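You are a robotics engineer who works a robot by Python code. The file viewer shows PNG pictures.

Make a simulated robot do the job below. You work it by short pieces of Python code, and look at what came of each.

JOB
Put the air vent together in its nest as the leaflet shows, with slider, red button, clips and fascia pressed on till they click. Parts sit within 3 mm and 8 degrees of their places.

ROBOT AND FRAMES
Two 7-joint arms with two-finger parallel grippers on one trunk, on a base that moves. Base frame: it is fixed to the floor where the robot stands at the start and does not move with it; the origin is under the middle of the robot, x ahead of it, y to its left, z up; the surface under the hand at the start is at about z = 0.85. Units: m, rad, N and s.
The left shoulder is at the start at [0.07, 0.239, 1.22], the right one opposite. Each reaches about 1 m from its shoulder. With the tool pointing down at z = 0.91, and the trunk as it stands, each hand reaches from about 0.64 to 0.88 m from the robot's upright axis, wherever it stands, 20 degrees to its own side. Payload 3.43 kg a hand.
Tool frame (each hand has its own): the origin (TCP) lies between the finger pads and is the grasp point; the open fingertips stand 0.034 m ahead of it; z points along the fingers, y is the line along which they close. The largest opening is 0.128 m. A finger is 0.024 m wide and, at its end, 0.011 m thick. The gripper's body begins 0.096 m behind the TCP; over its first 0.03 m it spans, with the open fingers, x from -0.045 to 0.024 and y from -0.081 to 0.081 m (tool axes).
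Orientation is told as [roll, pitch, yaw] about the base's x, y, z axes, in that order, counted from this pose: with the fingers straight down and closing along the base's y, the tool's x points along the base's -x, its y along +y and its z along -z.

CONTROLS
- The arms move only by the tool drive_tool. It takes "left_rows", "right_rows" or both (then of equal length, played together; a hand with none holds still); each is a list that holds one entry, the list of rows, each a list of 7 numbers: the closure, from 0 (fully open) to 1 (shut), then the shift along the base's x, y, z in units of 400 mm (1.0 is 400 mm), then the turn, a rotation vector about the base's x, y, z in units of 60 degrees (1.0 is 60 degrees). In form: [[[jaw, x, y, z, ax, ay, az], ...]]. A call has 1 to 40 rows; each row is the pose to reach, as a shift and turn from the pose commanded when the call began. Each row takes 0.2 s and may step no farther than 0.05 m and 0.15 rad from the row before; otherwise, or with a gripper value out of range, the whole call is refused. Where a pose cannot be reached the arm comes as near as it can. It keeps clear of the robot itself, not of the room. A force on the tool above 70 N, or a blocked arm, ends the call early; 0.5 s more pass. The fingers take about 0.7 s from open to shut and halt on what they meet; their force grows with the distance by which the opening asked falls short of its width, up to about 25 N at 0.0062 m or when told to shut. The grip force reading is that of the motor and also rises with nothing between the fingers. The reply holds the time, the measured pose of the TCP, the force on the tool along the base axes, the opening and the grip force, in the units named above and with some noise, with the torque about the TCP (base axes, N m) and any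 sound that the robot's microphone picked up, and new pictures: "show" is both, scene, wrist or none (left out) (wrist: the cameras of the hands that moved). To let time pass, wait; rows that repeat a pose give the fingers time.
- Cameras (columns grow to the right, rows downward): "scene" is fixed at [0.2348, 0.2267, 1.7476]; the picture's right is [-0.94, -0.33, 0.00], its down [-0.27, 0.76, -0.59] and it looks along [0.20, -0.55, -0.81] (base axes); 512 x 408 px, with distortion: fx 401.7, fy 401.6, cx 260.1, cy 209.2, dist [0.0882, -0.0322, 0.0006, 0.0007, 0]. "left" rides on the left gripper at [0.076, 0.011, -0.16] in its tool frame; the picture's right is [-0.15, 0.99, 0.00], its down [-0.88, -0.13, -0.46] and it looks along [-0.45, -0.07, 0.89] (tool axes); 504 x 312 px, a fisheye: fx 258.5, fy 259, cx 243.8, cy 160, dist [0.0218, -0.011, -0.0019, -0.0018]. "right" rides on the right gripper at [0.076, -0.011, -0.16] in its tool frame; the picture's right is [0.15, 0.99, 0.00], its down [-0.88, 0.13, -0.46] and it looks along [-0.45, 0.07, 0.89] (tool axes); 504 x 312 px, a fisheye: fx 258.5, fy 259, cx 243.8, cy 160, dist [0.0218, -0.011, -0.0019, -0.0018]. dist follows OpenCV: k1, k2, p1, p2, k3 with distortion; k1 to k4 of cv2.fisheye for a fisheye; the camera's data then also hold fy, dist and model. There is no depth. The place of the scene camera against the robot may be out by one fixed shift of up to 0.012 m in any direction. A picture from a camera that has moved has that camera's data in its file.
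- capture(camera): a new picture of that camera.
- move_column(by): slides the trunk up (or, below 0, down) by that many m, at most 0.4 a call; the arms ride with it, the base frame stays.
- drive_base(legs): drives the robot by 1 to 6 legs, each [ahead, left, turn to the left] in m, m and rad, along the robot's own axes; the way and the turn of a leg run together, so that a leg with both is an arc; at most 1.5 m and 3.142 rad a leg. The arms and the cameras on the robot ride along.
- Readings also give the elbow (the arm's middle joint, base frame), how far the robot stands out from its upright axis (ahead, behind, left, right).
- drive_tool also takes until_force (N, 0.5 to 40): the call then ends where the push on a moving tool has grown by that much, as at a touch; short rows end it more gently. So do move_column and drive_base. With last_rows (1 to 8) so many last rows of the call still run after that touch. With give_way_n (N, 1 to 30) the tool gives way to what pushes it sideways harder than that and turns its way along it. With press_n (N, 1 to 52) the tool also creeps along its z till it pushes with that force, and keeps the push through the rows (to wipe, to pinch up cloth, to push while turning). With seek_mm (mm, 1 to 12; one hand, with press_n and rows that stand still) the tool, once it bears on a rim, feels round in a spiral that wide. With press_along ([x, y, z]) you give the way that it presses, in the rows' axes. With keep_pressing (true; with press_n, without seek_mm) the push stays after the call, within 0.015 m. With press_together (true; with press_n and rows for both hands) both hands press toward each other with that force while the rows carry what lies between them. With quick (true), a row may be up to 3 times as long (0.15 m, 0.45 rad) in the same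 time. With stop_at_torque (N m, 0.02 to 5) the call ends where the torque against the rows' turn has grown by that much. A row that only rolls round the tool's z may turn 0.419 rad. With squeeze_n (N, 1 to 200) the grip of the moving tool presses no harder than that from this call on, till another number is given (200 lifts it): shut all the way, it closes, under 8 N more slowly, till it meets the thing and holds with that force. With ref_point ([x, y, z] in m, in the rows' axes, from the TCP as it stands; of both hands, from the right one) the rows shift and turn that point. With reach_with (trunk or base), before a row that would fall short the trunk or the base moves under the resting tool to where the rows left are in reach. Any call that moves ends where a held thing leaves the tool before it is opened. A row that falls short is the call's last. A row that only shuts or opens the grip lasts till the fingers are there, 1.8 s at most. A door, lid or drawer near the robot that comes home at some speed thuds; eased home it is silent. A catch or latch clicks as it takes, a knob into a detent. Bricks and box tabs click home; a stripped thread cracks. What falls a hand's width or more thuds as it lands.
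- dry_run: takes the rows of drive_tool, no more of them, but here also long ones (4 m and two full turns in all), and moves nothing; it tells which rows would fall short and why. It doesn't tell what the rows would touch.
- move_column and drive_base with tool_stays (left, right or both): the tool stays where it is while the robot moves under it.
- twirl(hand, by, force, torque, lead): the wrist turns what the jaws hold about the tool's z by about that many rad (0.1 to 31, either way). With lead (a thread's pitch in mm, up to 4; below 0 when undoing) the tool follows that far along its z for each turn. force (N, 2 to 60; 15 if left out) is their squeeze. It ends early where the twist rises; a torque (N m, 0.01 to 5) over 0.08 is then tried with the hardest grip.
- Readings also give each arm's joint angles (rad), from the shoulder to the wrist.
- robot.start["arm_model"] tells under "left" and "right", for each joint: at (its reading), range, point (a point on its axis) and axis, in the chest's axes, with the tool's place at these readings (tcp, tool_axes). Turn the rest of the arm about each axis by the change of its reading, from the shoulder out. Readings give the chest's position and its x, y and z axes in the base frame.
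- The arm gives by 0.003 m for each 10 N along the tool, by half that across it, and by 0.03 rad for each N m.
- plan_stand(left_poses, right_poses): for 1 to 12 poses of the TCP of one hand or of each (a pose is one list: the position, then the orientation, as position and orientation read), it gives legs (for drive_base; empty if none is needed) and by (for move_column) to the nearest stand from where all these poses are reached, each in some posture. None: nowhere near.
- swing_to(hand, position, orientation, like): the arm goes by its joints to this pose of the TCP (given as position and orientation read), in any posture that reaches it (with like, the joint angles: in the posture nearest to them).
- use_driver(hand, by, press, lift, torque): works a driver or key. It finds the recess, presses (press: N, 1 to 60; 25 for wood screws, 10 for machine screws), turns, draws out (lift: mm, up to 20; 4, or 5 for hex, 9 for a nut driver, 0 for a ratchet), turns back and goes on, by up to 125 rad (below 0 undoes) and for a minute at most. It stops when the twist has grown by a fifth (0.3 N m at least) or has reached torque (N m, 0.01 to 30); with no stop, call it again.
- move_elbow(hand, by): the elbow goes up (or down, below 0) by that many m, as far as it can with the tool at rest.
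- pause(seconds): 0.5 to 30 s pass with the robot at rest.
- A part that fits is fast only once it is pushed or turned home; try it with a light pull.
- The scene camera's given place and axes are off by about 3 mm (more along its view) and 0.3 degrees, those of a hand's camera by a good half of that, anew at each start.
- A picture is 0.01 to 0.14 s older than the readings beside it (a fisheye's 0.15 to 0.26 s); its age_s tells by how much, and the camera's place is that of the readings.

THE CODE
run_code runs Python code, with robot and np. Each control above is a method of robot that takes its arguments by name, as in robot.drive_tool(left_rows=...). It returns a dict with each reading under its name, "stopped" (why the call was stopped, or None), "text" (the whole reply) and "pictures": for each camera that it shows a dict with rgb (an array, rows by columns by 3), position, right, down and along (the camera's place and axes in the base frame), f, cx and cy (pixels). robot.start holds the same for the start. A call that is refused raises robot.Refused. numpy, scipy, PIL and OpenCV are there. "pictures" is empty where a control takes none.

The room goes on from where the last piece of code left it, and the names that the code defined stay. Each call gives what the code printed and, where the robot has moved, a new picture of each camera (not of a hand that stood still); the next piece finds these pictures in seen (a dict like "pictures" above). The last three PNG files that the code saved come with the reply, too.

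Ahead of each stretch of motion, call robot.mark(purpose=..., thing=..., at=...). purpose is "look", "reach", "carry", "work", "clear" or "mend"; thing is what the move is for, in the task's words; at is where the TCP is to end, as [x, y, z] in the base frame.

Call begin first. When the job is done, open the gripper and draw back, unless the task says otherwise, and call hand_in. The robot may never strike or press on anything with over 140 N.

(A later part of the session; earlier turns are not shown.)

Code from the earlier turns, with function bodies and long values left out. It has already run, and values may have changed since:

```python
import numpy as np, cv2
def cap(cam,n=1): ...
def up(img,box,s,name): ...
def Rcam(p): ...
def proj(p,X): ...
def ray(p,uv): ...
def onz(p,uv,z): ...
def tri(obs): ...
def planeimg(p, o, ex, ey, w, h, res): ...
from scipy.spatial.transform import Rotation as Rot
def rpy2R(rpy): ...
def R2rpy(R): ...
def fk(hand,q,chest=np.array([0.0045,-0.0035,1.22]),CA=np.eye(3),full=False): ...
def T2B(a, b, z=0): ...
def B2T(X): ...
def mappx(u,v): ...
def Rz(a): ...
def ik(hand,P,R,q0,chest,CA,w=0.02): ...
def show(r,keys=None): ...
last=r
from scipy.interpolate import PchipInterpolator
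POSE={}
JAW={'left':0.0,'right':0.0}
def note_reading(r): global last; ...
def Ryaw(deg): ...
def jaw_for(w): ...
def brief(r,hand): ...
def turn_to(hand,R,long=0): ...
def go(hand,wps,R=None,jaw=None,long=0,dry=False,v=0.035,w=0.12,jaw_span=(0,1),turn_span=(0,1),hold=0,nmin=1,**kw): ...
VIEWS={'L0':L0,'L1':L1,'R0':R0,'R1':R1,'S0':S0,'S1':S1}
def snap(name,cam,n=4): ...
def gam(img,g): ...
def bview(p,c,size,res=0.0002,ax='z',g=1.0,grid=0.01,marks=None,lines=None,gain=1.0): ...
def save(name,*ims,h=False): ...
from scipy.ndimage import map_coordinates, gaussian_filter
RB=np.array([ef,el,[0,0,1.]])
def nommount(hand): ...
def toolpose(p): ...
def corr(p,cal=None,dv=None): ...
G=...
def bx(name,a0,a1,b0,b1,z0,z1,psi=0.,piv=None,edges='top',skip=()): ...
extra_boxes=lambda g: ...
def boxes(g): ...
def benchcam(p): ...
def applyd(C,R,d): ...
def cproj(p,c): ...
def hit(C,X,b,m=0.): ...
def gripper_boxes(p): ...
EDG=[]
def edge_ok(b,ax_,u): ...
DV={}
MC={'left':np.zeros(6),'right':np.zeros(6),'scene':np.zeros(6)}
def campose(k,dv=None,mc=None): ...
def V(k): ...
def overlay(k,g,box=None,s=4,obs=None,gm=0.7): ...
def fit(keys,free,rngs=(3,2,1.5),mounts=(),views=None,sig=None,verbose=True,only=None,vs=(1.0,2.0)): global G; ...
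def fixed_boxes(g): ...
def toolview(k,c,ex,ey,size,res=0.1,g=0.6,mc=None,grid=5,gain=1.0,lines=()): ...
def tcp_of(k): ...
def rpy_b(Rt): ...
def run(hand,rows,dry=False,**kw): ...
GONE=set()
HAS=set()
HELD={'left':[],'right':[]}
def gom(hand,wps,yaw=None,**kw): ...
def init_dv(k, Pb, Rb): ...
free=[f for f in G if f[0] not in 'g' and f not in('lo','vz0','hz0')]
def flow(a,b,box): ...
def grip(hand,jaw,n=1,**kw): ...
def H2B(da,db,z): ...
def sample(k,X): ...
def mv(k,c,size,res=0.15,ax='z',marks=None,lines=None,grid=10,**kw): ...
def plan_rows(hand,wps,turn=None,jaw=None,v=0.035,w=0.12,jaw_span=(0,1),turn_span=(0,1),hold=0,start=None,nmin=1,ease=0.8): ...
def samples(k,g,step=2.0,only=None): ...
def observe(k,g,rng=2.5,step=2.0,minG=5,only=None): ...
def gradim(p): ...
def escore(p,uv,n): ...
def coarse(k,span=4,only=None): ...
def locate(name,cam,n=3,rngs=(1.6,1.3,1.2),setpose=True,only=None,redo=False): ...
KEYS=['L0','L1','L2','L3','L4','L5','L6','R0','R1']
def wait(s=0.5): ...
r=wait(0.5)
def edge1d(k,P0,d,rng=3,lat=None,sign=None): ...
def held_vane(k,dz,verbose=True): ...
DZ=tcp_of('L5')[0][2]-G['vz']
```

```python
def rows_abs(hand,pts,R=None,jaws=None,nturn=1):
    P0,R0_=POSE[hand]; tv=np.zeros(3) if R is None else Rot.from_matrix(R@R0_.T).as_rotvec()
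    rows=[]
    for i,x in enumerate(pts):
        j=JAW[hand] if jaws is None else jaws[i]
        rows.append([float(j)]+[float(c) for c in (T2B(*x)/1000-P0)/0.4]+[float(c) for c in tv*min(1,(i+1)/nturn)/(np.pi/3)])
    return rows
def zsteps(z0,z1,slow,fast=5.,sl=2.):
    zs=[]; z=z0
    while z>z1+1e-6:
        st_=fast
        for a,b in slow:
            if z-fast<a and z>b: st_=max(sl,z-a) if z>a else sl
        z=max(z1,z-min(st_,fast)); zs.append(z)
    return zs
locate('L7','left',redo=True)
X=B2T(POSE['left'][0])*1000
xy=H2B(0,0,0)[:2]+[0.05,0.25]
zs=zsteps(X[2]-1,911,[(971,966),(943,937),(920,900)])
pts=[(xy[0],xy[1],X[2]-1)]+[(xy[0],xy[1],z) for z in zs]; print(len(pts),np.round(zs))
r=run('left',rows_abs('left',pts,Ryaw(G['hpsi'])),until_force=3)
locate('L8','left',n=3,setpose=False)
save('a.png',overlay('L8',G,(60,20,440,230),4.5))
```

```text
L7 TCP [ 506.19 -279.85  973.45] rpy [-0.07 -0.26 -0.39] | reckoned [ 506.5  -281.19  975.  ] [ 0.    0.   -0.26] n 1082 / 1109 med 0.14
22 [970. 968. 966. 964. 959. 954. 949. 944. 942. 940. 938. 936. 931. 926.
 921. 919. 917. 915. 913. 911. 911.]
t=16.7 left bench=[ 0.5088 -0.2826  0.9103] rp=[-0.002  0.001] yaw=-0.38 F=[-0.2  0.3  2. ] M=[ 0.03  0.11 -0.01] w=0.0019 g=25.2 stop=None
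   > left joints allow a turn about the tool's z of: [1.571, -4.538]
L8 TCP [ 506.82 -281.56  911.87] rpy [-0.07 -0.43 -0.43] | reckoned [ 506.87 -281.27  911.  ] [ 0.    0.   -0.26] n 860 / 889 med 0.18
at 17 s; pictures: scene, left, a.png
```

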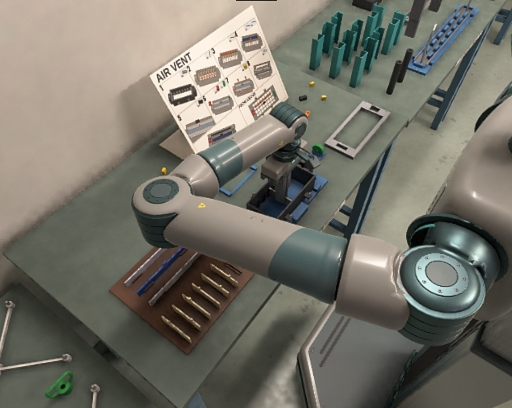

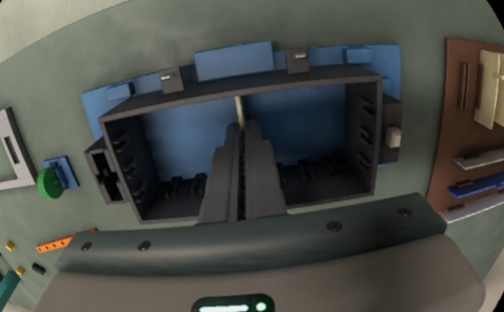

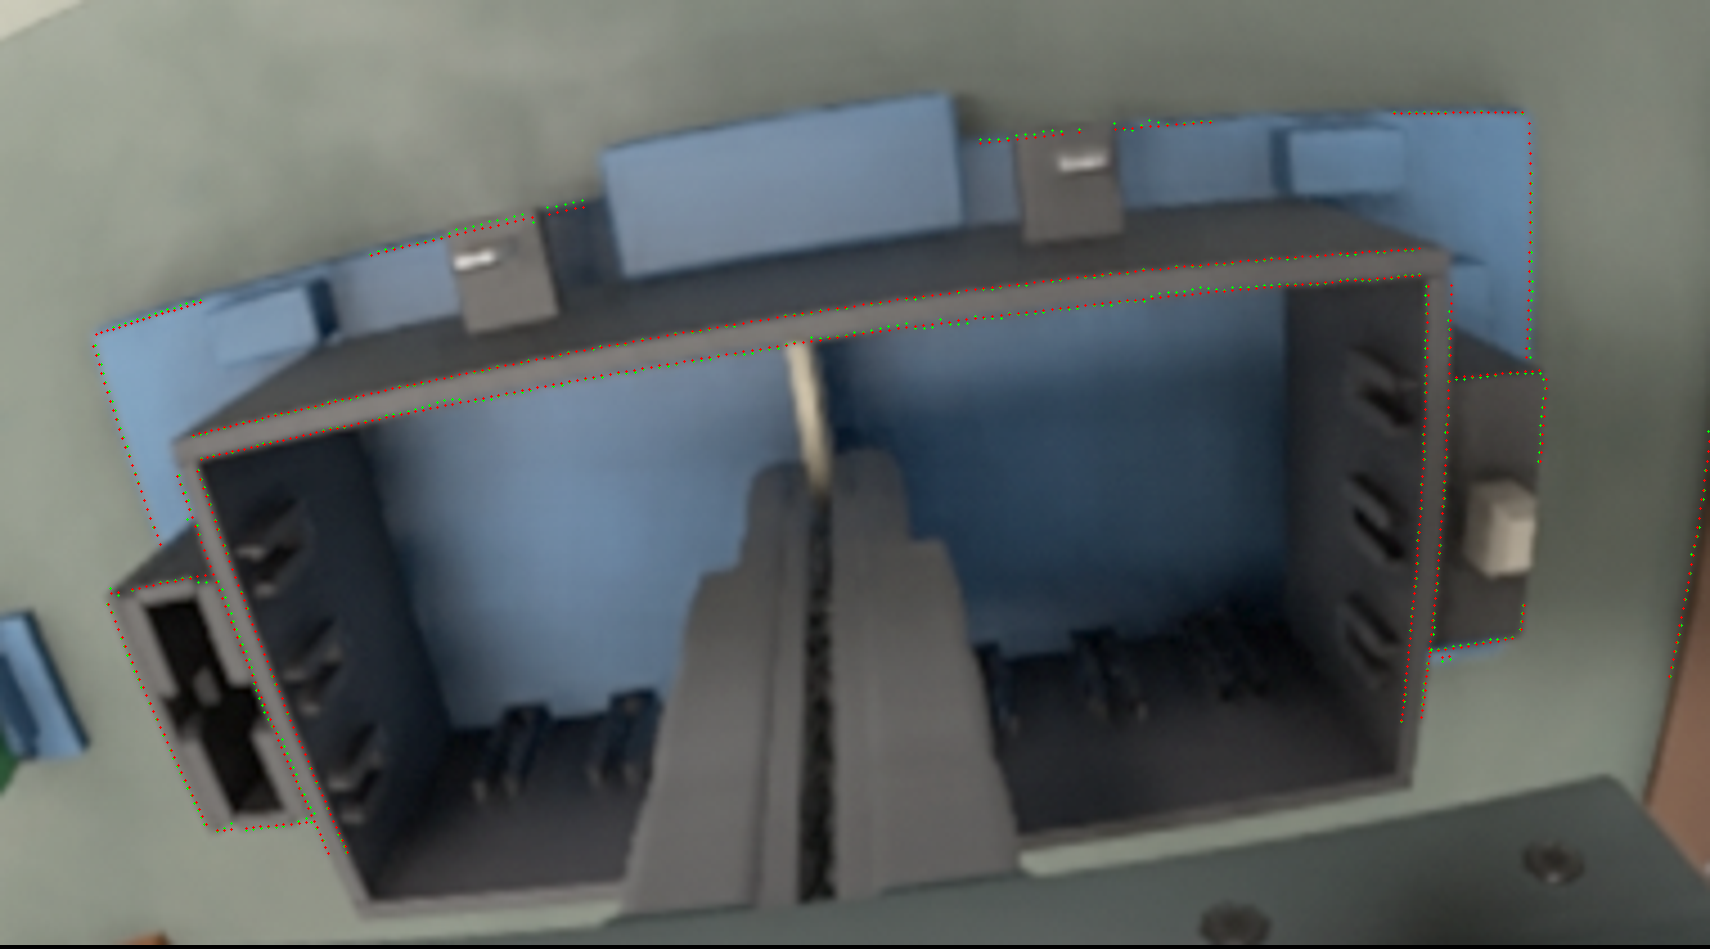

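```python
# fix the model's scale (tray pitch 32 mm agrees with the commanded travel)
def rescale(s,pv=np.array([507.,-281.,900.])):
    cams={k:campose(k) for k in VIEWS if k in DV}
    pos={0:['ta0','ta1','na','ha','ua0','ua1']+[f'va{i}' for i in range(7)]+[f'sa{i}' for i in range(3)],
         1:['tb0','tb1','nb','hb','ub']+[f'vb{i}' for i in range(7)]+[f'sb{i}' for i in range(3)],
         2:['tz','vz','vz0','sz','nz','hz','hz0','lz','rz','uz','gz']}
    allp=sum(pos.values(),[])
    for ax_,ks in pos.items():
        for f in ks: G[f]=pv[ax_]+(G[f]-pv[ax_])*s
    for f in G:
        if f not in allp and 'psi' not in f: G[f]*=s
    for k,(C,R) in cams.items():
        R0_=benchcam(VIEWS[k])[1]; DV[k]=DV[k]+np.r_[R0_.T@((C-pv)*(s-1)),0,0,0]
rescale(192/(G['vb6']-G['vb0'])); PITCH=24.0
KEYS.append('L8')
GAUGE=('vb0','vb6','ha','hz')
free=[f for f in G if f[0] not in 'g' and f not in('lo','vz0','hz0')+GAUGE]
fit(KEYS,free,rngs=(1.2,1.2),mounts=('left','right'),sig=dict(hw=0.3),vs=(2.0,2.0),verbose=False)
print({f:round(G[f],2) for f in('ha','hb','hz','hA','hB','hw','vL','vz','hpsi','tpsi','va1','vb1')},MC['left'].round(2))
for k in('L5','L7','L8'): X,Rt=tcp_of(k); print(k,X.round(2),rpy_b(Rt).round(2))
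def plan_rows(hand,wps,turn=None,jaw=None,v=0.035,w=0.14,jaw_span=(0,1),turn_span=(0,1),hold=0,start=None,nmin=1,pre=0):
    P0=POSE[hand][0] if start is None else start
    pts=np.array([P0]+[np.array(x,float) for x in wps])
    seg=np.maximum(np.linalg.norm(np.diff(pts,axis=0),axis=1),1e-6); s=np.r_[0,np.cumsum(seg)]
    f=PchipInterpolator(s/s[-1],pts,axis=0) if len(pts)>2 else (lambda u:P0+np.outer(u,pts[1]-P0))
    turn=np.zeros(3) if turn is None else np.array(turn,float); ang=np.linalg.norm(turn)
    ramp=lambda u,sp: np.clip((u-sp[0])/(sp[1]-sp[0]),0,1)
    U=np.linspace(0,1,2001); XX=f(U); ds=np.linalg.norm(np.diff(XX,axis=0),axis=1); L=np.cumsum(ds); rem=L[-1]-L
    vv=np.minimum(v,np.minimum(np.sqrt(2*0.03*L)+0.004,np.sqrt(2*0.012*rem)+0.001))
    dt=np.maximum(ds/vv,np.diff(ramp(U,turn_span))*ang/w); T=np.r_[0,np.cumsum(dt)]
    n=max(nmin,int(np.ceil(T[-1]))); u=np.interp(np.arange(n+1)/n*T[-1],T,U)
    X=f(u); tt=ramp(u,turn_span)
    j0=JAW[hand]; j1=j0 if jaw is None else jaw; jj=j0+(j1-j0)*ramp(u,jaw_span)
    rows=[[float(c) for c in [jj[i]]+list((X[i]-P0)/0.4)+list(turn*tt[i]/(np.pi/3))] for i in range(1,n+1)]
    return rows+[rows[-1]]*hold
def setpose(k):
    p=VIEWS[k]; X,Rt=tcp_of(k); dR=Rot.from_matrix(RB.T@Rt@p['dr'][1].T).as_rotvec()
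    POSE[p['cam']]=(T2B(*(X/1000)),Rot.from_rotvec(dR*np.array([.3,.3,.8])).as_matrix()@p['dr'][1])
def release_and_go(hand,w_open,wps,yaw=None,jaw=None,long=0,jaw_span=(0.3,0.6),turn_span=(0,1),hold=0,nopen=2,dry=False,v=0.04,R=None):
    j=jaw_for(w_open); old=JAW[hand]; JAW[hand]=j
    R=Ryaw(yaw) if yaw is not None else R
    turn=None if R is None else turn_to(hand,R,long)
    rows=[[j,0,0,0,0,0,0]]*nopen+plan_rows(hand,[T2B(*x)/1000 for x in wps],turn,jaw,v,0.14,jaw_span,turn_span,hold)
    JAW[hand]=old
    return run(hand,rows,dry)
setpose('L8'); POSE['left']=(POSE['left'][0]-[0,0,0.0006],POSE['left'][1])
X=B2T(POSE['left'][0])*1000
i=1; tgt=np.array([G[f'va{i}'],G[f'vb{i}'],904.])
robot.mark(purpose='reach',thing='second vane',at=list(T2B(*tgt)/1000))
release_and_go('left',0.009,[X+[0,0,30],X+[0,12,58],(502,-190,978),(492,-70,968),tgt+[0,-2,40],tgt+[0,0,22],tgt],yaw=G['tpsi'],jaw=jaw_for(0.014))
HELD['left']=[]
locate('L9','left',n=2,setpose=False)
save('a.png',overlay('L9',G,(0,40,470,260),4))
```

```text
{'ha': np.float64(506.82), 'hb': np.float64(-281.42), 'hz': np.float64(920.27), 'hA': np.float64(91.28), 'hB': np.float64(187.13), 'hw': np.float64(3.82), 'vL': np.float64(82.35), 'vz': np.float64(885.79), 'hpsi': np.float64(-0.27), 'tpsi': np.float64(-0.3), 'va1': np.float64(488.27), 'vb1': np.float64(-16.03)} [-0.96 -0.09 -1.4  -0.75 -0.03  0.97]
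L5 [487.61 -47.91 904.5 ] [ 0.41 -0.07 -0.41]
L7 [ 506.09 -279.77  974.09] [-0.03 -0.16 -0.39]
L8 [ 506.63 -281.46  912.34] [-0.04 -0.29 -0.43]
t=20.1 left bench=[ 0.4897 -0.0169  0.9003] rp=[0.004 0.005] yaw=-0.49 F=[ 0.5 -0.5 -1.1] M=[ 0.02  0.01 -0.02] w=0.014 g=0.0 stop=None
   > left joints allow a turn about the tool's z of: [1.222, -4.887]
L9 TCP [487.97 -17.   905.05] rpy [ 0.25  0.24 -0.45] | reckoned [488.27 -16.03 904.  ] [ 0.   0.  -0.3] n 1010 / 1049 med 0.14
at 20 s; pictures: scene, left, a.png
```

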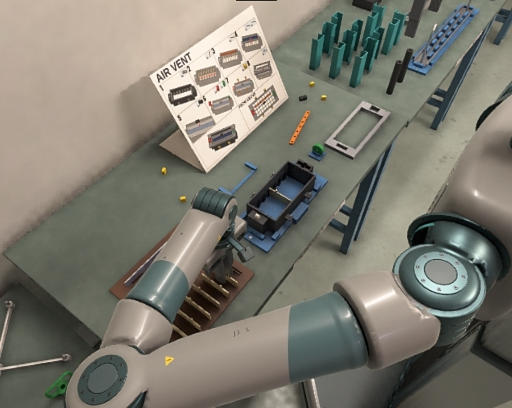

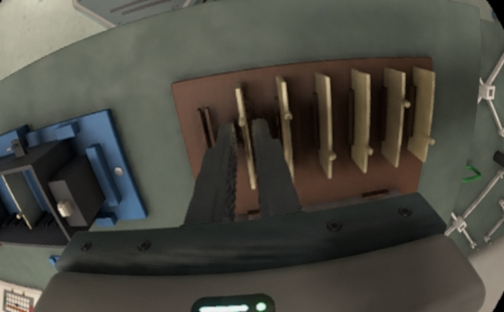

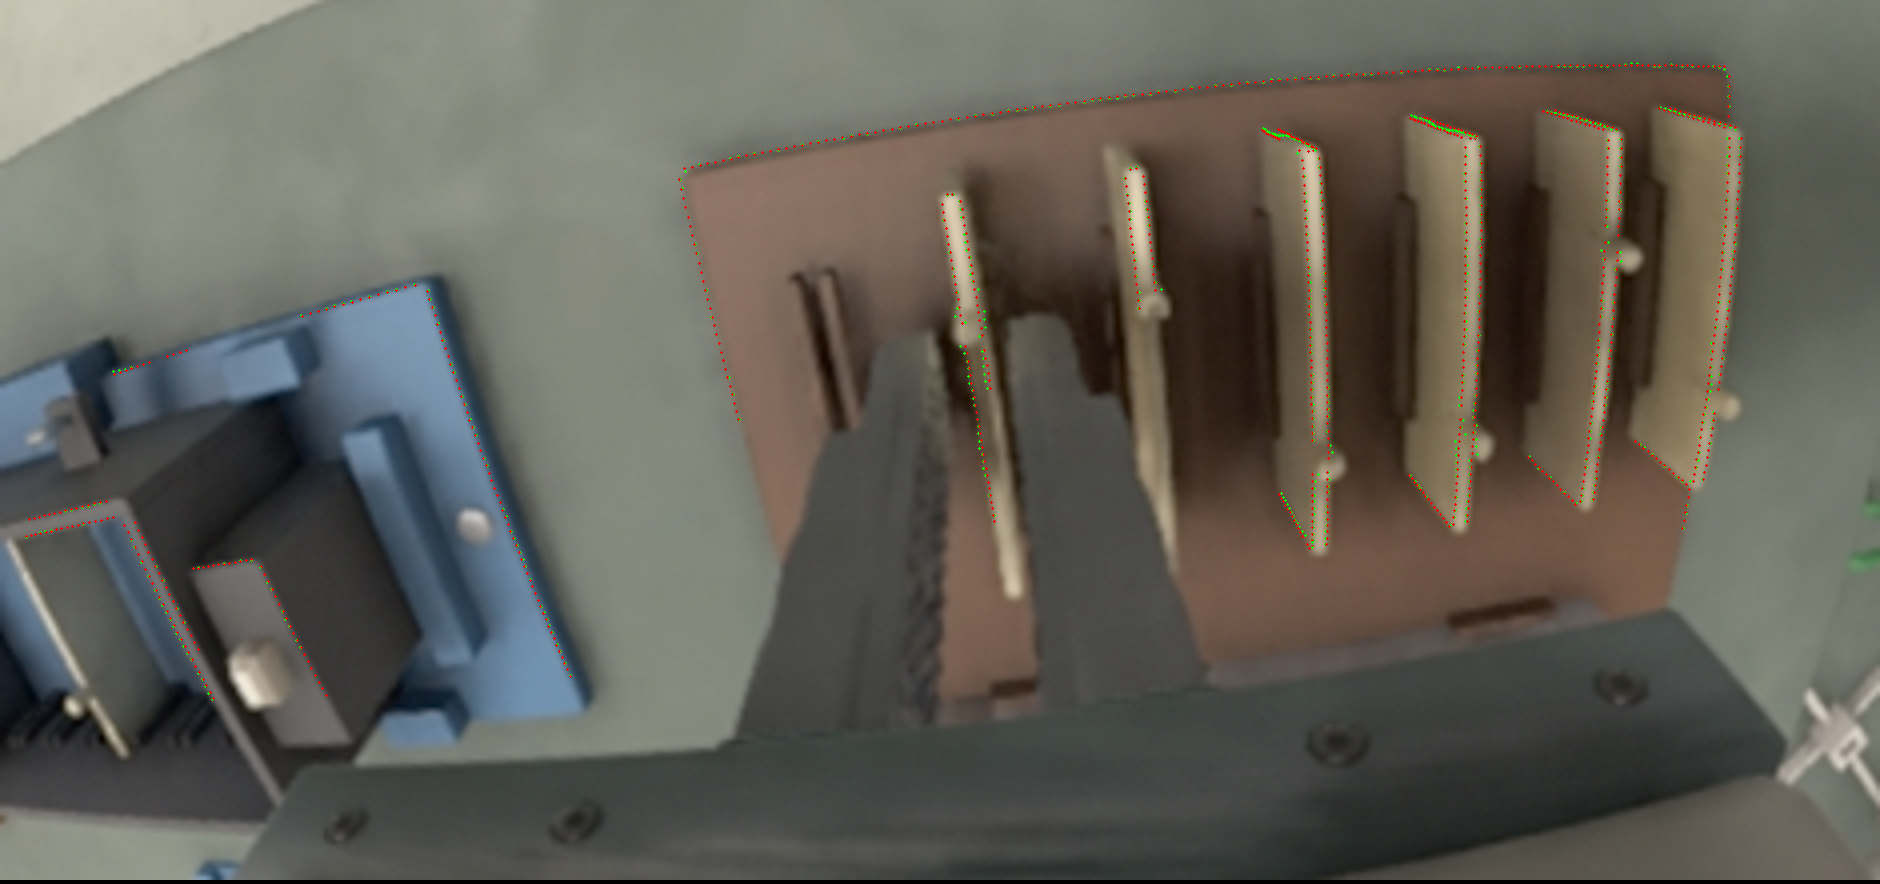

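```python
G['pz']=894.
def extra_boxes(g):
    B=[]
    for j in range(-3,4):
        b=bx(f'p{j}',g['ha']-g['vL']/2,g['ha']+g['vL']/2,g['hb']+j*PITCH-g['vT']/2,g['hb']+j*PITCH+g['vT']/2,g['pz']-30,g['pz'],np.radians(g['hpsi']),(g['ha'],g['hb']),'longa'); b['need']=True; B.append(b)
    return B
HAS.add('p0')
def pick_vane(i,kprev,name):
    X,Rt=tcp_of(kprev); P0=B2T(POSE['left'][0])*1000
    POSE['left']=(T2B(X[0],X[1],P0[2])/1000,POSE['left'][1])
    d=np.array([G[f'va{i}']-X[0],G[f'vb{i}']-X[1],0]); print('centring',d.round(2))
    if np.linalg.norm(d)<0.5: d*=0
    row=[1.0]+list(T2B(*d)/400)+[0,0,0]
    r=run('left',[[JAW['left']]+row[1:],row,row,row] if d.any() else [row]*3)
    GONE.add(f'v{i}'); HELD['left']=[(-43,43,-3,3,8,50)]
    locate(name,'left',n=3)
    dz=tcp_of(name)[0][2]-G['vz']; xc,y,_=held_vane(name,dz)
    return dz,xc,y
def carry_vane(j,yaw,long,name,dz,xc):
    X=B2T(POSE['left'][0])*1000; sg=-1 if abs(yaw)<90 else 1     # tool x along sg*a
    tgt=H2B(-sg*xc,j*PITCH,G['hz']+5+30+dz)
    robot.mark(purpose='carry',thing='vane',at=list(T2B(tgt[0],tgt[1],G['pz']+dz)/1000))
    wps=[X+[0,0,26],X+[2,-8,58],X*0.6+tgt*0.4,X*0.15+tgt*0.85,tgt]; wps[2][2]=990; wps[3][2]=986
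    if X[1]-tgt[1]<300: wps[2][2]=992
    gom('left',wps,yaw=yaw+G['hpsi'],long=long,hold=3,turn_span=(0.16,0.93) if long else (0.15,0.8),v=0.04)
    locate(name,'left',n=3)
    return held_vane(name,dz)
dz,xc,y=pick_vane(1,'L9','L10')
assert 0.001<last['left_width']<0.004
res_=carry_vane(-1,180,1,'L11',dz,xc)
print(H2B(0,-PITCH,0))
save('a.png',overlay('L11',G,(40,20,440,230),4.5))
```

```text
centring [0.3  0.97 0.  ]
t=21.1 left bench=[ 0.4904 -0.016   0.9005] rp=[0.003 0.005] yaw=-0.03 F=[-0.1  0.4 -0.6] M=[-0.05 -0.01  0.  ] w=0.0018 g=24.6 stop=None
   > left_mean force: [0.2, 0.09, -0.15]
   > right_mean force: [0.36, 0.08, 0.06]
   > left joints allow a turn about the tool's z of: [1.047, -4.887]
L10 TCP [488.28 -16.23 903.23] rpy [0.35 0.25 0.07] | reckoned [488.27 -16.03 904.  ] [ 0.   0.  -0.3] n 1014 / 1046 med 0.14
L10 vane in hand: x -0.58 y -0.58 [-0.49 -0.54 -0.6  -0.61 -0.67] top centre [488.78 -16.71 885.78] bottom centre [488.65 -16.53 855.79]
t=28.2 left bench=[ 0.5105 -0.3057  0.9711] rp=[ 0.001 -0.002] yaw=179.48 F=[0.1 0.  0.6] M=[-0.02 -0.02 -0.01] w=0.0018 g=25.3 stop=None
   > left_mean force: [-0.06, 0.0, -0.26]
   > right_mean force: [0.16, -0.07, -0.26]
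   > left joints allow a turn about the tool's z of: [4.712, -1.222]
L11 TCP [ 508.8  -304.1   973.51] rpy [3.4000e-01 1.0000e-02 1.7958e+02] | reckoned [ 507.29 -305.42  972.71] [  0.     0.   179.73] n 1098 / 1131 med 0.21
L11 vane in hand: x -0.73 y 0.26 [0.08 0.26 0.34 0.41 0.22] top centre [ 508.07 -304.46  956.07] bottom centre [ 508.08 -304.64  926.07]
[ 506.71226715 -305.4201277     0.        ]
at 28 s; pictures: scene, left, a.png
```

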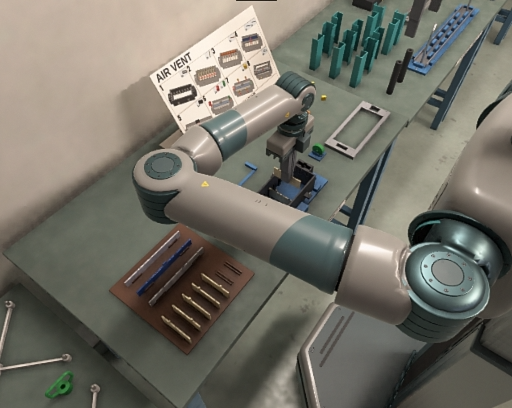

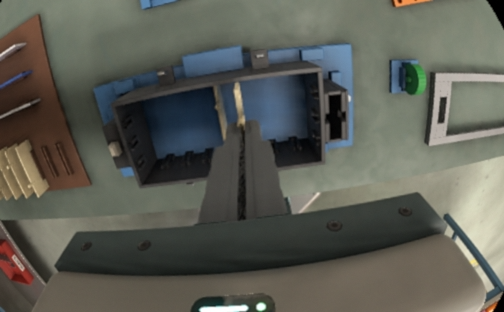

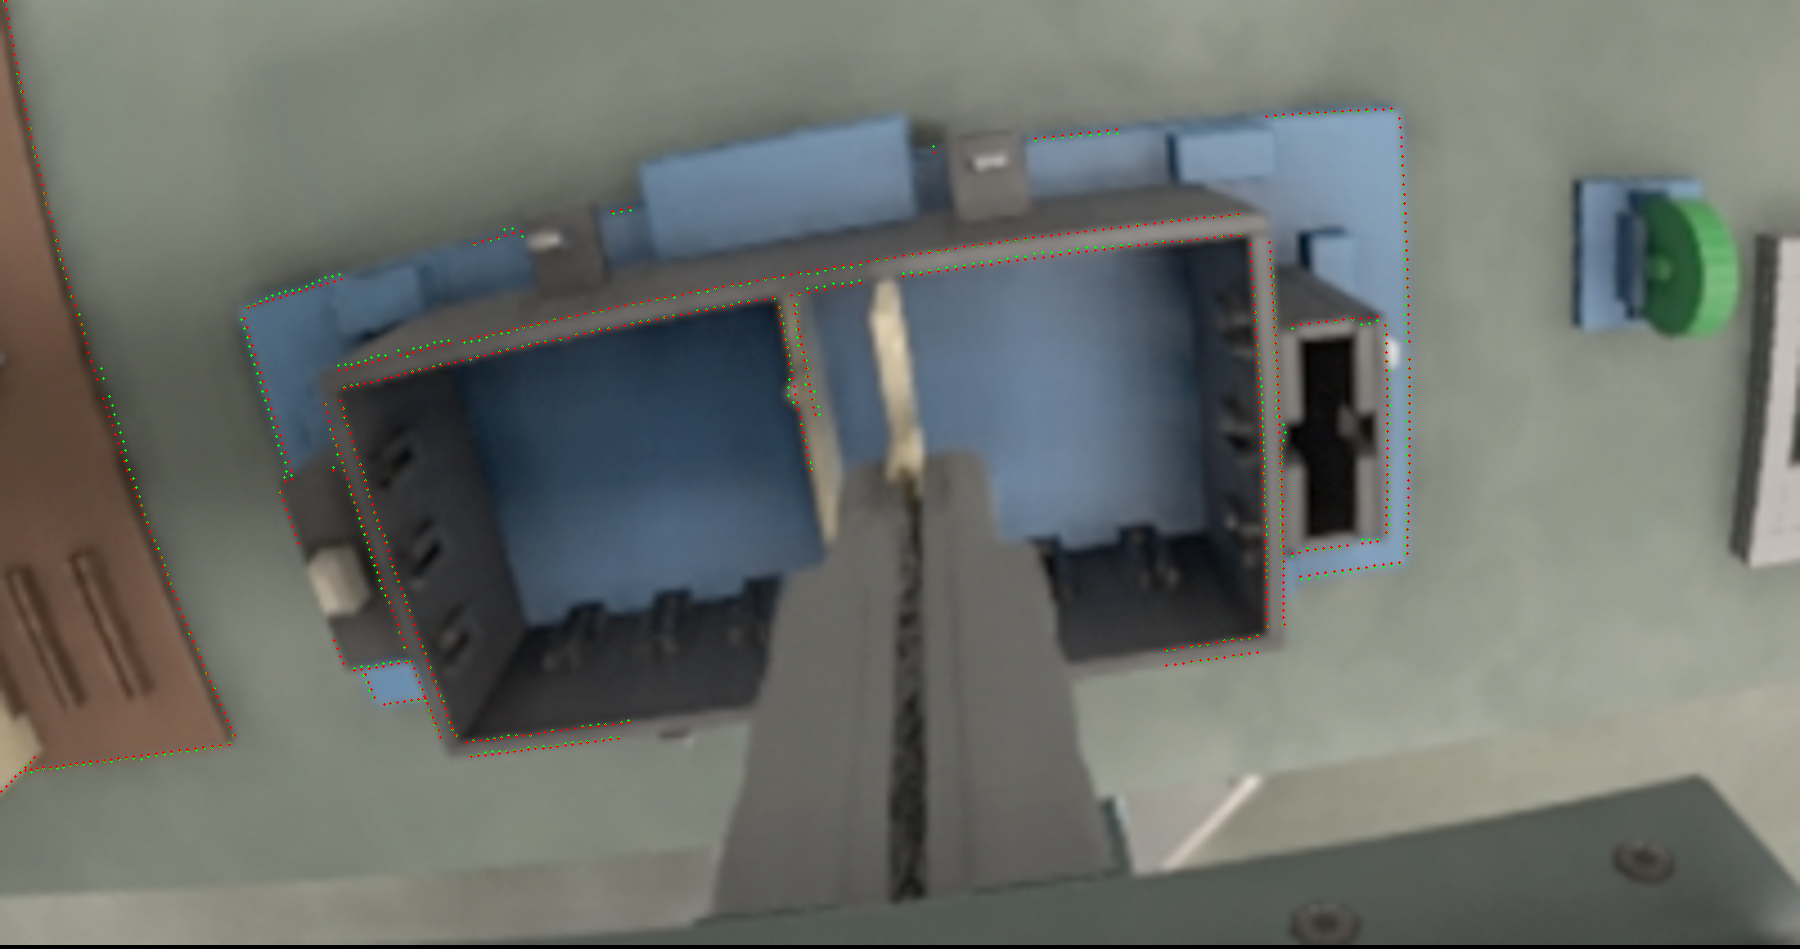

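```python
KEYS+=['L10','L11']
free=[f for f in G if f[0] not in 'g' and f not in('lo','vz0','hz0')+GAUGE]
fit(KEYS,free,rngs=(1.2,1.2),mounts=('left','right'),sig=dict(hw=0.3),vs=(1.5,2.0),verbose=True)
for k in('L5','L7','L8','L10','L11'): X,Rt=tcp_of(k); print(k,X.round(2),rpy_b(Rt).round(2),(B2T(VIEWS[k]['tcp'])*1000).round(1),(B2T(toolpose(VIEWS[k])[0])*1000).round(1))
dz=tcp_of('L10')[0][2]-G['vz']; held_vane('L10',dz); held_vane('L11',dz); print(H2B(0,-PITCH,0))
save('a.png',*[toolview(k,(25,0,16),(0,1,0),(-1,0,0),(30,50),0.06,g=0.8,grid=2) for k in('L10','L11')],h=True)
```

```text
psi=-0.25(0.08) tpsi=-0.33(0.08) hpsi=-0.30(0.08) ta0=438.55(0.45) ta1=688.96(0.50) tb0=-73.23(0.14) tb1=169.24(0.23) tz=852.75(0.16) vL=82.29(0.08) vT=3.19(0.03) vz=886.06(0.16) sL=176.82(0.53) sT=3.95(0.07) sz=879.91(0.27) na=506.51(0.07) nb=-281.45(0.24) nA=119.06(0.18) nB=292.77(0.31) nz=859.82(0.11) hb=-281.45(0.22) hA=91.25(0.11) hB=187.13(0.22) hw=3.81(0.03) lA=47.45(0.14) lB=22.80(0.08) lz=912.23(0.10) rA=47.31(0.16) rB=22.85(0.14) rz=920.19(0.19) ua0=635.27(0.26) ua1=677.14(0.50) ub=-282.37(0.32) uB=130.25(0.35) uw=9.70(0.20) uz=858.03(0.46) uw2=7.15(0.19) va0=488.25(0.34) va1=488.32(0.37) vb1=-16.03(0.07) va2=488.47(0.41) vb2=15.96(0.06) va3=488.80(0.45) vb3=47.92(0.06) va4=488.94(0.49) vb4=79.95(0.06) va5=489.01(0.53) vb5=111.97(0.06) va6=489.24(0.58) sa0=578.17(0.45) sb0=46.56(0.37) sa1=618.04(0.46) sb1=45.54(0.49) sa2=657.71(0.48) sb2=46.56(0.59) pz=894.30(0.26)
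left [-1.29  0.23 -1.42 -0.01  0.71  1.61]
right [ 0.12  0.99 -0.06 -0.33  1.79  0.09]
L0 1113 med|e| 0.20 [-0.16  0.69  0.59  1.68  2.89  1.42]
L1 837 med|e| 0.17 [-3.7   1.    0.52  1.54  1.06  1.21]
L2 1542 med|e| 0.16 [-0.48  0.1   2.14 -0.02  0.09 -1.08]
L3 1230 med|e| 0.12 [-0.36 -1.94 -1.33 -1.05 -2.89 -0.98]
L4 1133 med|e| 0.12 [ 0.13  0.87 -3.08  0.79 -0.81 -0.17]
L5 1095 med|e| 0.12 [ 0.29  0.02 -0.44  1.11 -2.35 -2.18]
L6 1109 med|e| 0.13 [ 1.41 -0.25 -1.25  2.13  2.49  2.21]
R0 838 med|e| 0.19 [ 0.12  1.45 -0.    0.99  1.2  -0.57]
R1 650 med|e| 0.22 [ 0.   -0.46 -0.05 -1.2  -0.06  0.63]
L7 1092 med|e| 0.13 [ 0.99 -1.1  -0.6  -1.64 -0.67  0.17]
L8 859 med|e| 0.15 [ 1.57 -0.31  1.42 -4.44 -1.56 -0.2 ]
L10 1014 med|e| 0.13 [-0.36 -0.82 -0.7  -0.9   0.22  1.1 ]
L11 1094 med|e| 0.18 [-0.63  1.98  1.32  0.79  1.97 -0.48]
L5 [487.7  -47.89 904.6 ] [ 0.39 -0.07 -0.42] [488.6 -48.8 904.5] [490.  -47.6 901.1]
L7 [ 506.12 -279.86  974.1 ] [-0.03 -0.14 -0.39] [ 506.5 -281.2  975. ] [ 508.9 -280.7  970.8]
L8 [ 506.61 -281.53  912.36] [-0.03 -0.29 -0.43] [ 506.9 -281.3  911. ] [ 507.3 -282.5  910.2]
L10 [488.36 -16.19 903.37] [0.31 0.23 0.06] [488.3 -16.  904. ] [491.2 -15.8 899.9]
L11 [ 508.79 -304.22  973.43] [ 2.3000e-01 -5.0000e-02  1.7958e+02] [ 507.3 -305.4  972.7] [ 509.  -305.   970.6]
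L10 vane in hand: x -0.55 y -0.58 [-0.48 -0.54 -0.59 -0.61 -0.66] top centre [488.84 -16.67 886.06] bottom centre [488.72 -16.51 856.06]
L11 vane in hand: x -0.70 y 0.27 [0.09 0.26 0.35 0.42 0.22] top centre [ 508.07 -304.55  956.12] bottom centre [ 508.04 -304.67  926.12]
[ 506.69838233 -305.45268284    0.        ]
at 28 s; pictures: a.png
```

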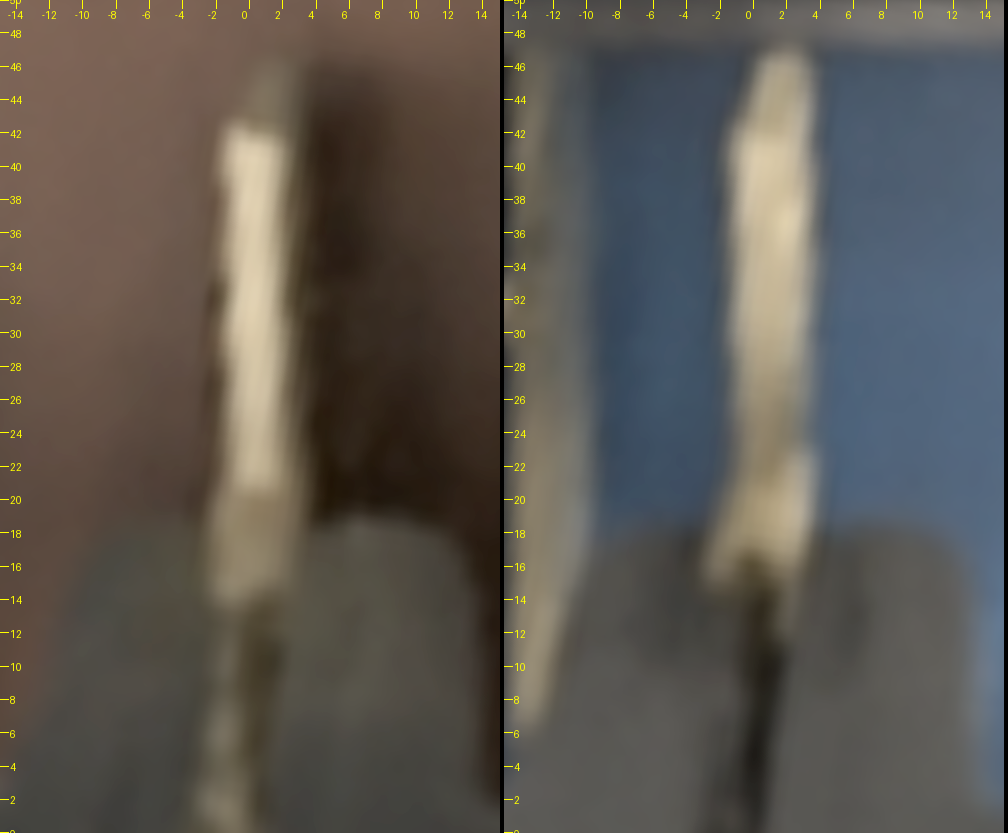

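```python
VY=-0.45
def insert_vane(j,k,dz,xc,yaw):
    X,Rt=tcp_of(k); setpose(k)
    bot=X+Rt@np.array([xc,VY,dz+30]); d=H2B(0,j*PITCH,0)-bot; d[2]=0; print('shift',d.round(2))
    xy=X+d; b0=dz+30
    zend=864.0+b0-1.0
    zs=zsteps(X[2]-1.5,zend,[(G['hz']+b0+1.5,G['hz']+b0-1.5),(894+b0,890+b0),(zend+4,0)],sl=2.5)
    if zs[-2]-zs[-1]<0.7: zs.pop(-2)
    pts=[(xy[0],xy[1],X[2]-1.5)]+[(xy[0],xy[1],z) for z in zs]
    R=Rot.from_rotvec([0,0,np.radians(((yaw+G['hpsi'])-rpy_b(RB@POSE['left'][1])[2]+180)%360-180)]).as_matrix()@POSE['left'][1]
    r=run('left',rows_abs('left',pts,R),until_force=3)
    z=B2T(np.array(r['left_position']))[2]*1000+2.6
    print('vane bottom about',round(z-b0,1))
    return z-b0
zb=insert_vane(-1,'L11',dz,-0.55,180)
locate('L12','left',n=2,setpose=False)
save('a.png',overlay('L12',G,(40,20,440,230),4.5))
```

```text
shift [-1.5 -1.5  0. ]
t=32.5 left bench=[ 0.5068 -0.3053  0.9095] rp=[0.001 0.   ] yaw=179.48 F=[-0.9  0.1 -0.8] M=[0.01 0.01 0.  ] w=0.0018 g=25.4 stop=stopped in row 18 (left hand): the force on the tool changed by as much as was asked; the commanded pose now lies on the row's line, as far along as the tool got
   > left joints allow a turn about the tool's z of: [4.712, -1.222]
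   > stopped in row 18 (left hand): the force on the tool changed by as much as was asked; the commanded pose now lies on the row's line, as far along as the tool got
vane bottom about 864.8
L12 TCP [ 506.84 -305.79  911.36] rpy [  0.19  -0.   179.62] | reckoned [ 506.77 -305.29  909.5 ] [ 7.000e-02 -2.000e-02  1.797e+02] n 856 / 891 med 0.23
at 33 s; pictures: scene, left, a.png
```

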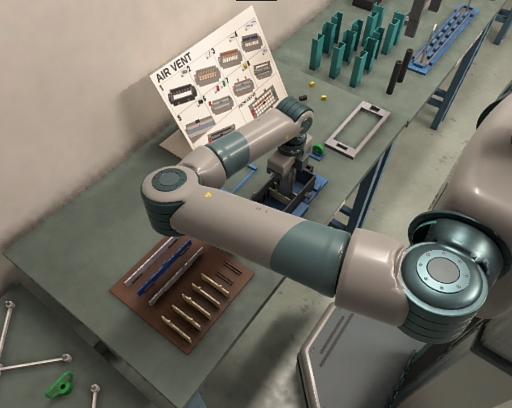

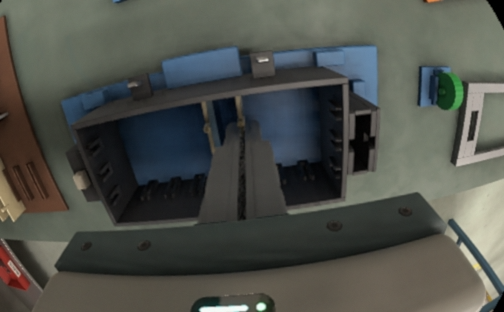

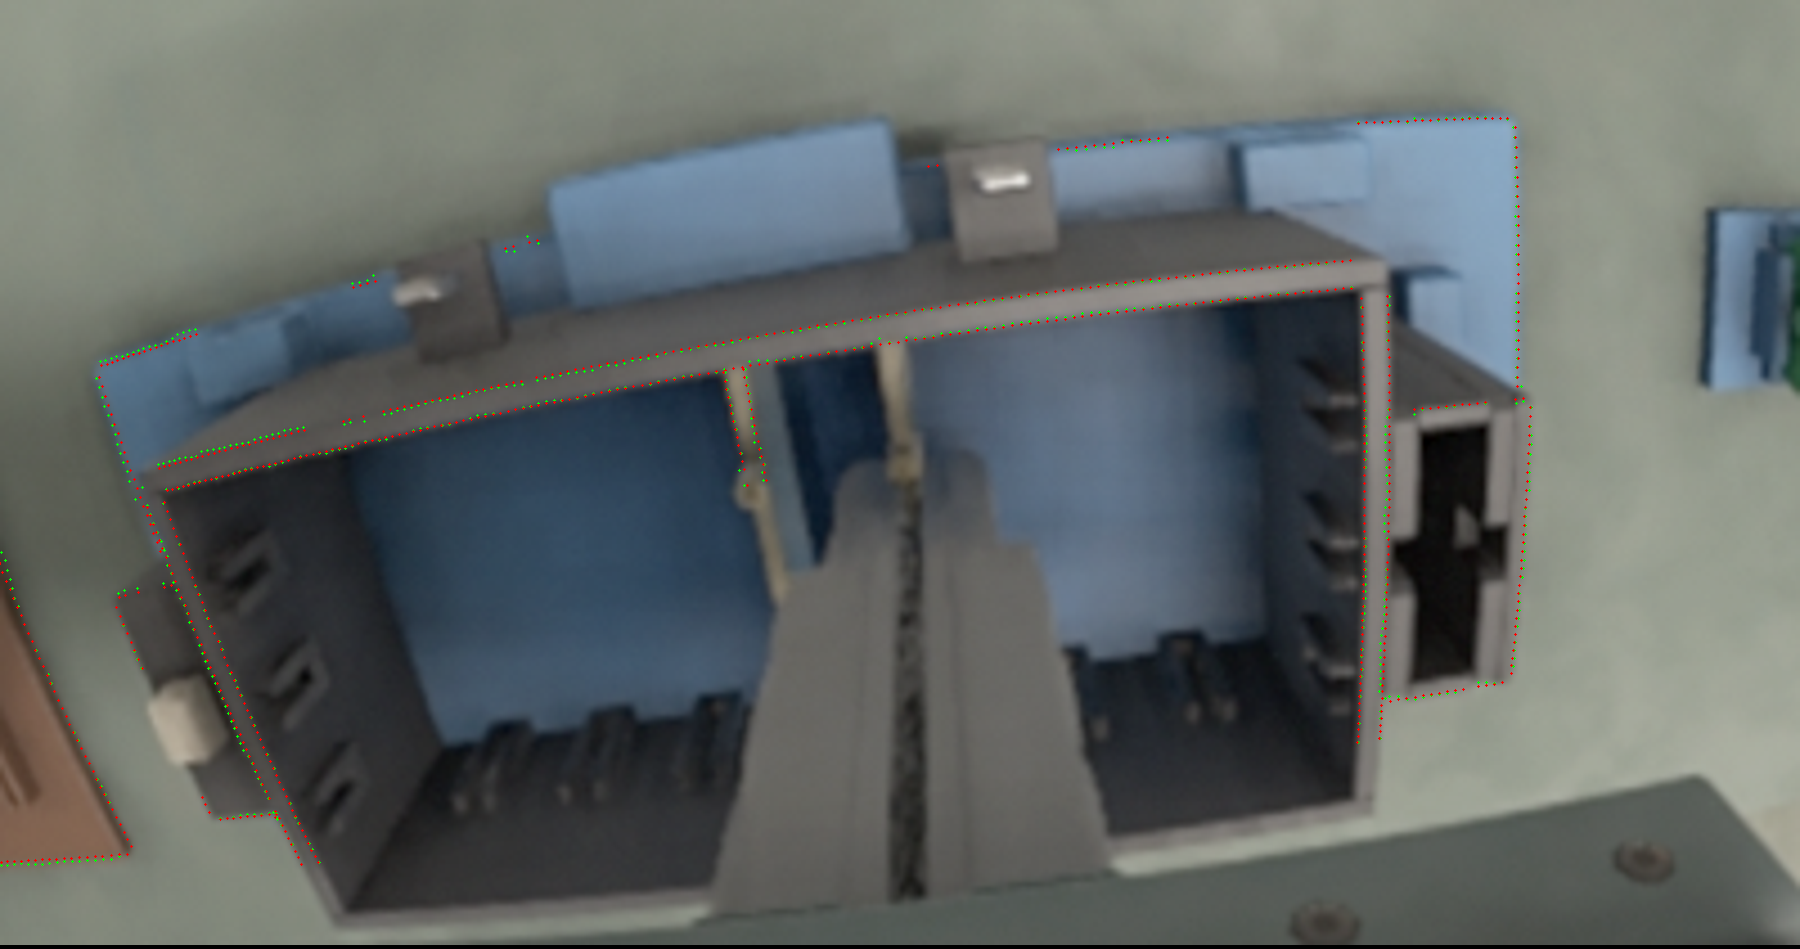

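```python
NV=[12]
def nm():
    NV[0]+=1; return f'L{NV[0]}'
def to_vane(i,jprev,kprev,yaw,w_open=0.009):
    setpose(kprev); X=B2T(POSE['left'][0])*1000
    tgt=np.array([G[f'va{i}'],G[f'vb{i}'],904.]); aim=tgt+[0,0.9,0]
    robot.mark(purpose='reach',thing='next vane',at=list(T2B(*tgt)/1000))
    mid=X*0.7+aim*0.3; mid[2]=978; mid2=X*0.18+aim*0.82; mid2[2]=970
    release_and_go('left',w_open,[X+[0,0,30],X+[0,8,58],mid,mid2,aim+[0,-2,40],aim+[0,0,22],aim],yaw=yaw+G['tpsi'],jaw=jaw_for(0.014))
    HELD['left']=[]; HAS.add(f'p{jprev}')
    k=nm(); locate(k,'left',n=2,setpose=False); return k
k=to_vane(2,-1,'L12',180)
kg=nm(); dz,xc,y=pick_vane(2,k,kg)
assert 0.001<last['left_width']<0.004
kh=nm(); res_=carry_vane(-2,0,-1,kh,dz,xc)
print(H2B(0,-2*PITCH,0))
save('a.png',overlay(kh,G,(40,20,440,230),4.5))
save('b.png',*[toolview(k,(25,0,16),(0,1,0),(-1,0,0),(30,50),0.08,g=0.8,grid=2) for k in(kg,kh)],h=True)
```

```text
t=36.2 left bench=[0.4898 0.0166 0.9013] rp=[-0.005 -0.005] yaw=179.48 F=[-0.5 -0.8 -0.8] M=[-0.02 -0.02 -0.06] w=0.0138 g=0.1 stop=None
   > left joints allow a turn about the tool's z of: [4.189, -1.745]
L13 TCP [488.63  15.65 905.58] rpy [ -0.34  -0.26 179.43] | reckoned [488.47  16.86 904.  ] [  0.     0.   179.67] n 1116 / 1196 med 0.2
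centring [-0.17  0.31  0.  ]
t=37.2 left bench=[0.4901 0.017  0.9015] rp=[-0.003 -0.005] yaw=179.48 F=[ 0.2 -0.7  1.1] M=[-0.07  0.01  0.03] w=0.0017 g=25.3 stop=None
   > left_mean force: [-0.39, -0.32, 0.08]
   > right_mean force: [-0.09, 0.02, -0.04]
   > left joints allow a turn about the tool's z of: [4.189, -1.745]
L14 TCP [488.42  15.83 903.96] rpy [ -0.29  -0.24 179.47] | reckoned [488.63  15.65 904.  ] [  0.     0.   179.67] n 1086 / 1150 med 0.23
L14 vane in hand: x 0.10 y -0.26 [-0.26 -0.17 -0.32 -0.34 -0.22] top centre [488.46  16.18 886.06] bottom centre [488.33  16.34 856.06]
t=44.1 left bench=[ 0.5092 -0.3298  0.9707] rp=[-0.002  0.002] yaw=0.14 F=[-0.8 -0.2 -0.7] M=[ 0.01 -0.02  0.01] w=0.0017 g=25.3 stop=None
   > left_mean force: [0.02, -0.35, -0.09]
   > right_mean force: [-0.15, -0.32, -0.01]
   > left joints allow a turn about the tool's z of: [1.571, -4.363]
L15 TCP [ 506.25 -327.27  973.01] rpy [-0.35 -0.09  0.09] | reckoned [ 506.68 -329.45  973.17] [-0.   0.  -0.3] n 951 / 979 med 0.16
L15 vane in hand: x 0.15 y -0.48 [-0.44 -0.48 -0.47 -0.52 -0.51] top centre [ 506.12 -327.86  955.12] bottom centre [ 506.17 -328.05  925.12]
[ 506.57322595 -329.4523565     0.        ]
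at 44 s; pictures: scene, left, a.png, b.png
```

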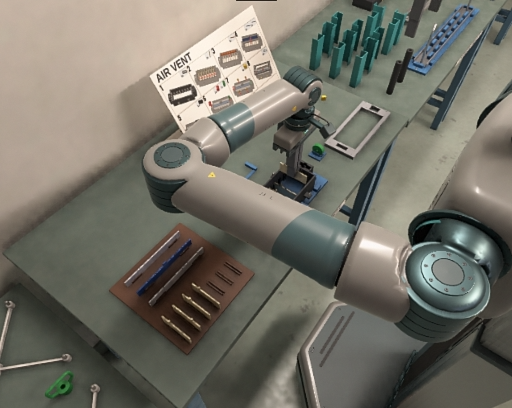

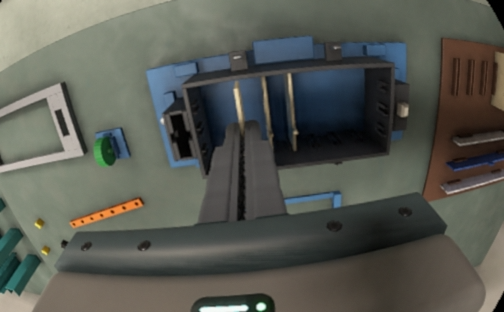

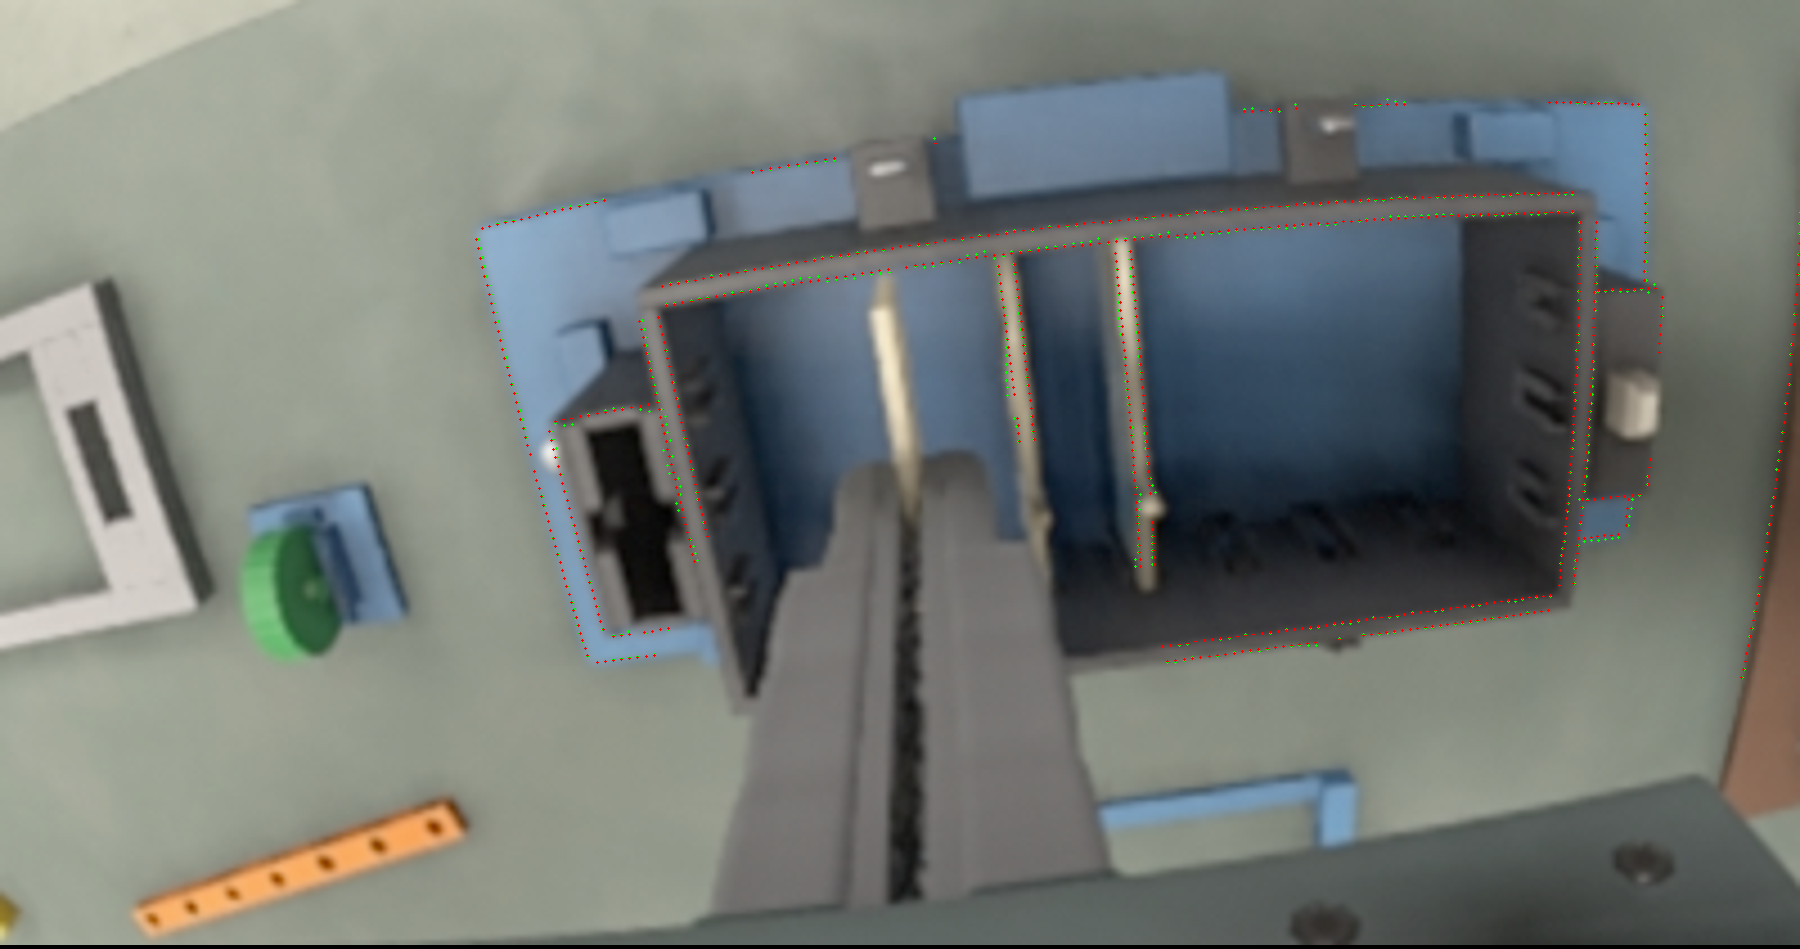

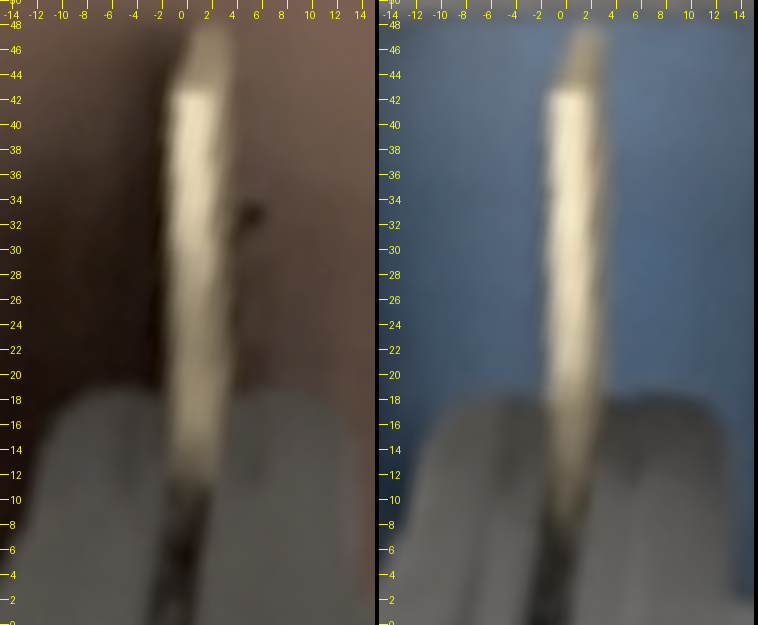

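```python
zb=insert_vane(-2,kh,dz,xc,0)
kp=nm(); locate(kp,'left',n=3,setpose=False)
save('a.png',*[mv(k,H2B(0,-88,918),(30,90),0.08,'z',g=0.5,gain=1.3,grid=5) for k in('L8','L12',kp,kh)],h=True)
save('b.png',*[mv(k,H2B(0,-87,908),(80,36),0.06,'b',g=0.5,gain=1.5,grid=5) for k in('L8','L12','L3')])
```

```text
shift [ 0.36 -1.44  0.  ]
t=48.2 left bench=[ 0.5102 -0.3308  0.9097] rp=[0.    0.004] yaw=-0.49 F=[-0.3 -0.8  0.3] M=[-0.   -0.02 -0.02] w=0.0017 g=24.4 stop=stopped in row 17 (left hand): the force on the tool changed by as much as was asked; the commanded pose now lies on the row's line, as far along as the tool got
   > left joints allow a turn about the tool's z of: [1.571, -4.538]
   > stopped in row 17 (left hand): the force on the tool changed by as much as was asked; the commanded pose now lies on the row's line, as far along as the tool got
vane bottom about 864.4
L16 TCP [ 506.73 -328.99  912.14] rpy [-0.27  0.31 -0.29] | reckoned [ 510.22 -330.8   909.7 ] [-0.1  -0.03 -0.3 ] n 857 / 902 med 0.17
at 48 s; pictures: scene, left, a.png, b.png
```

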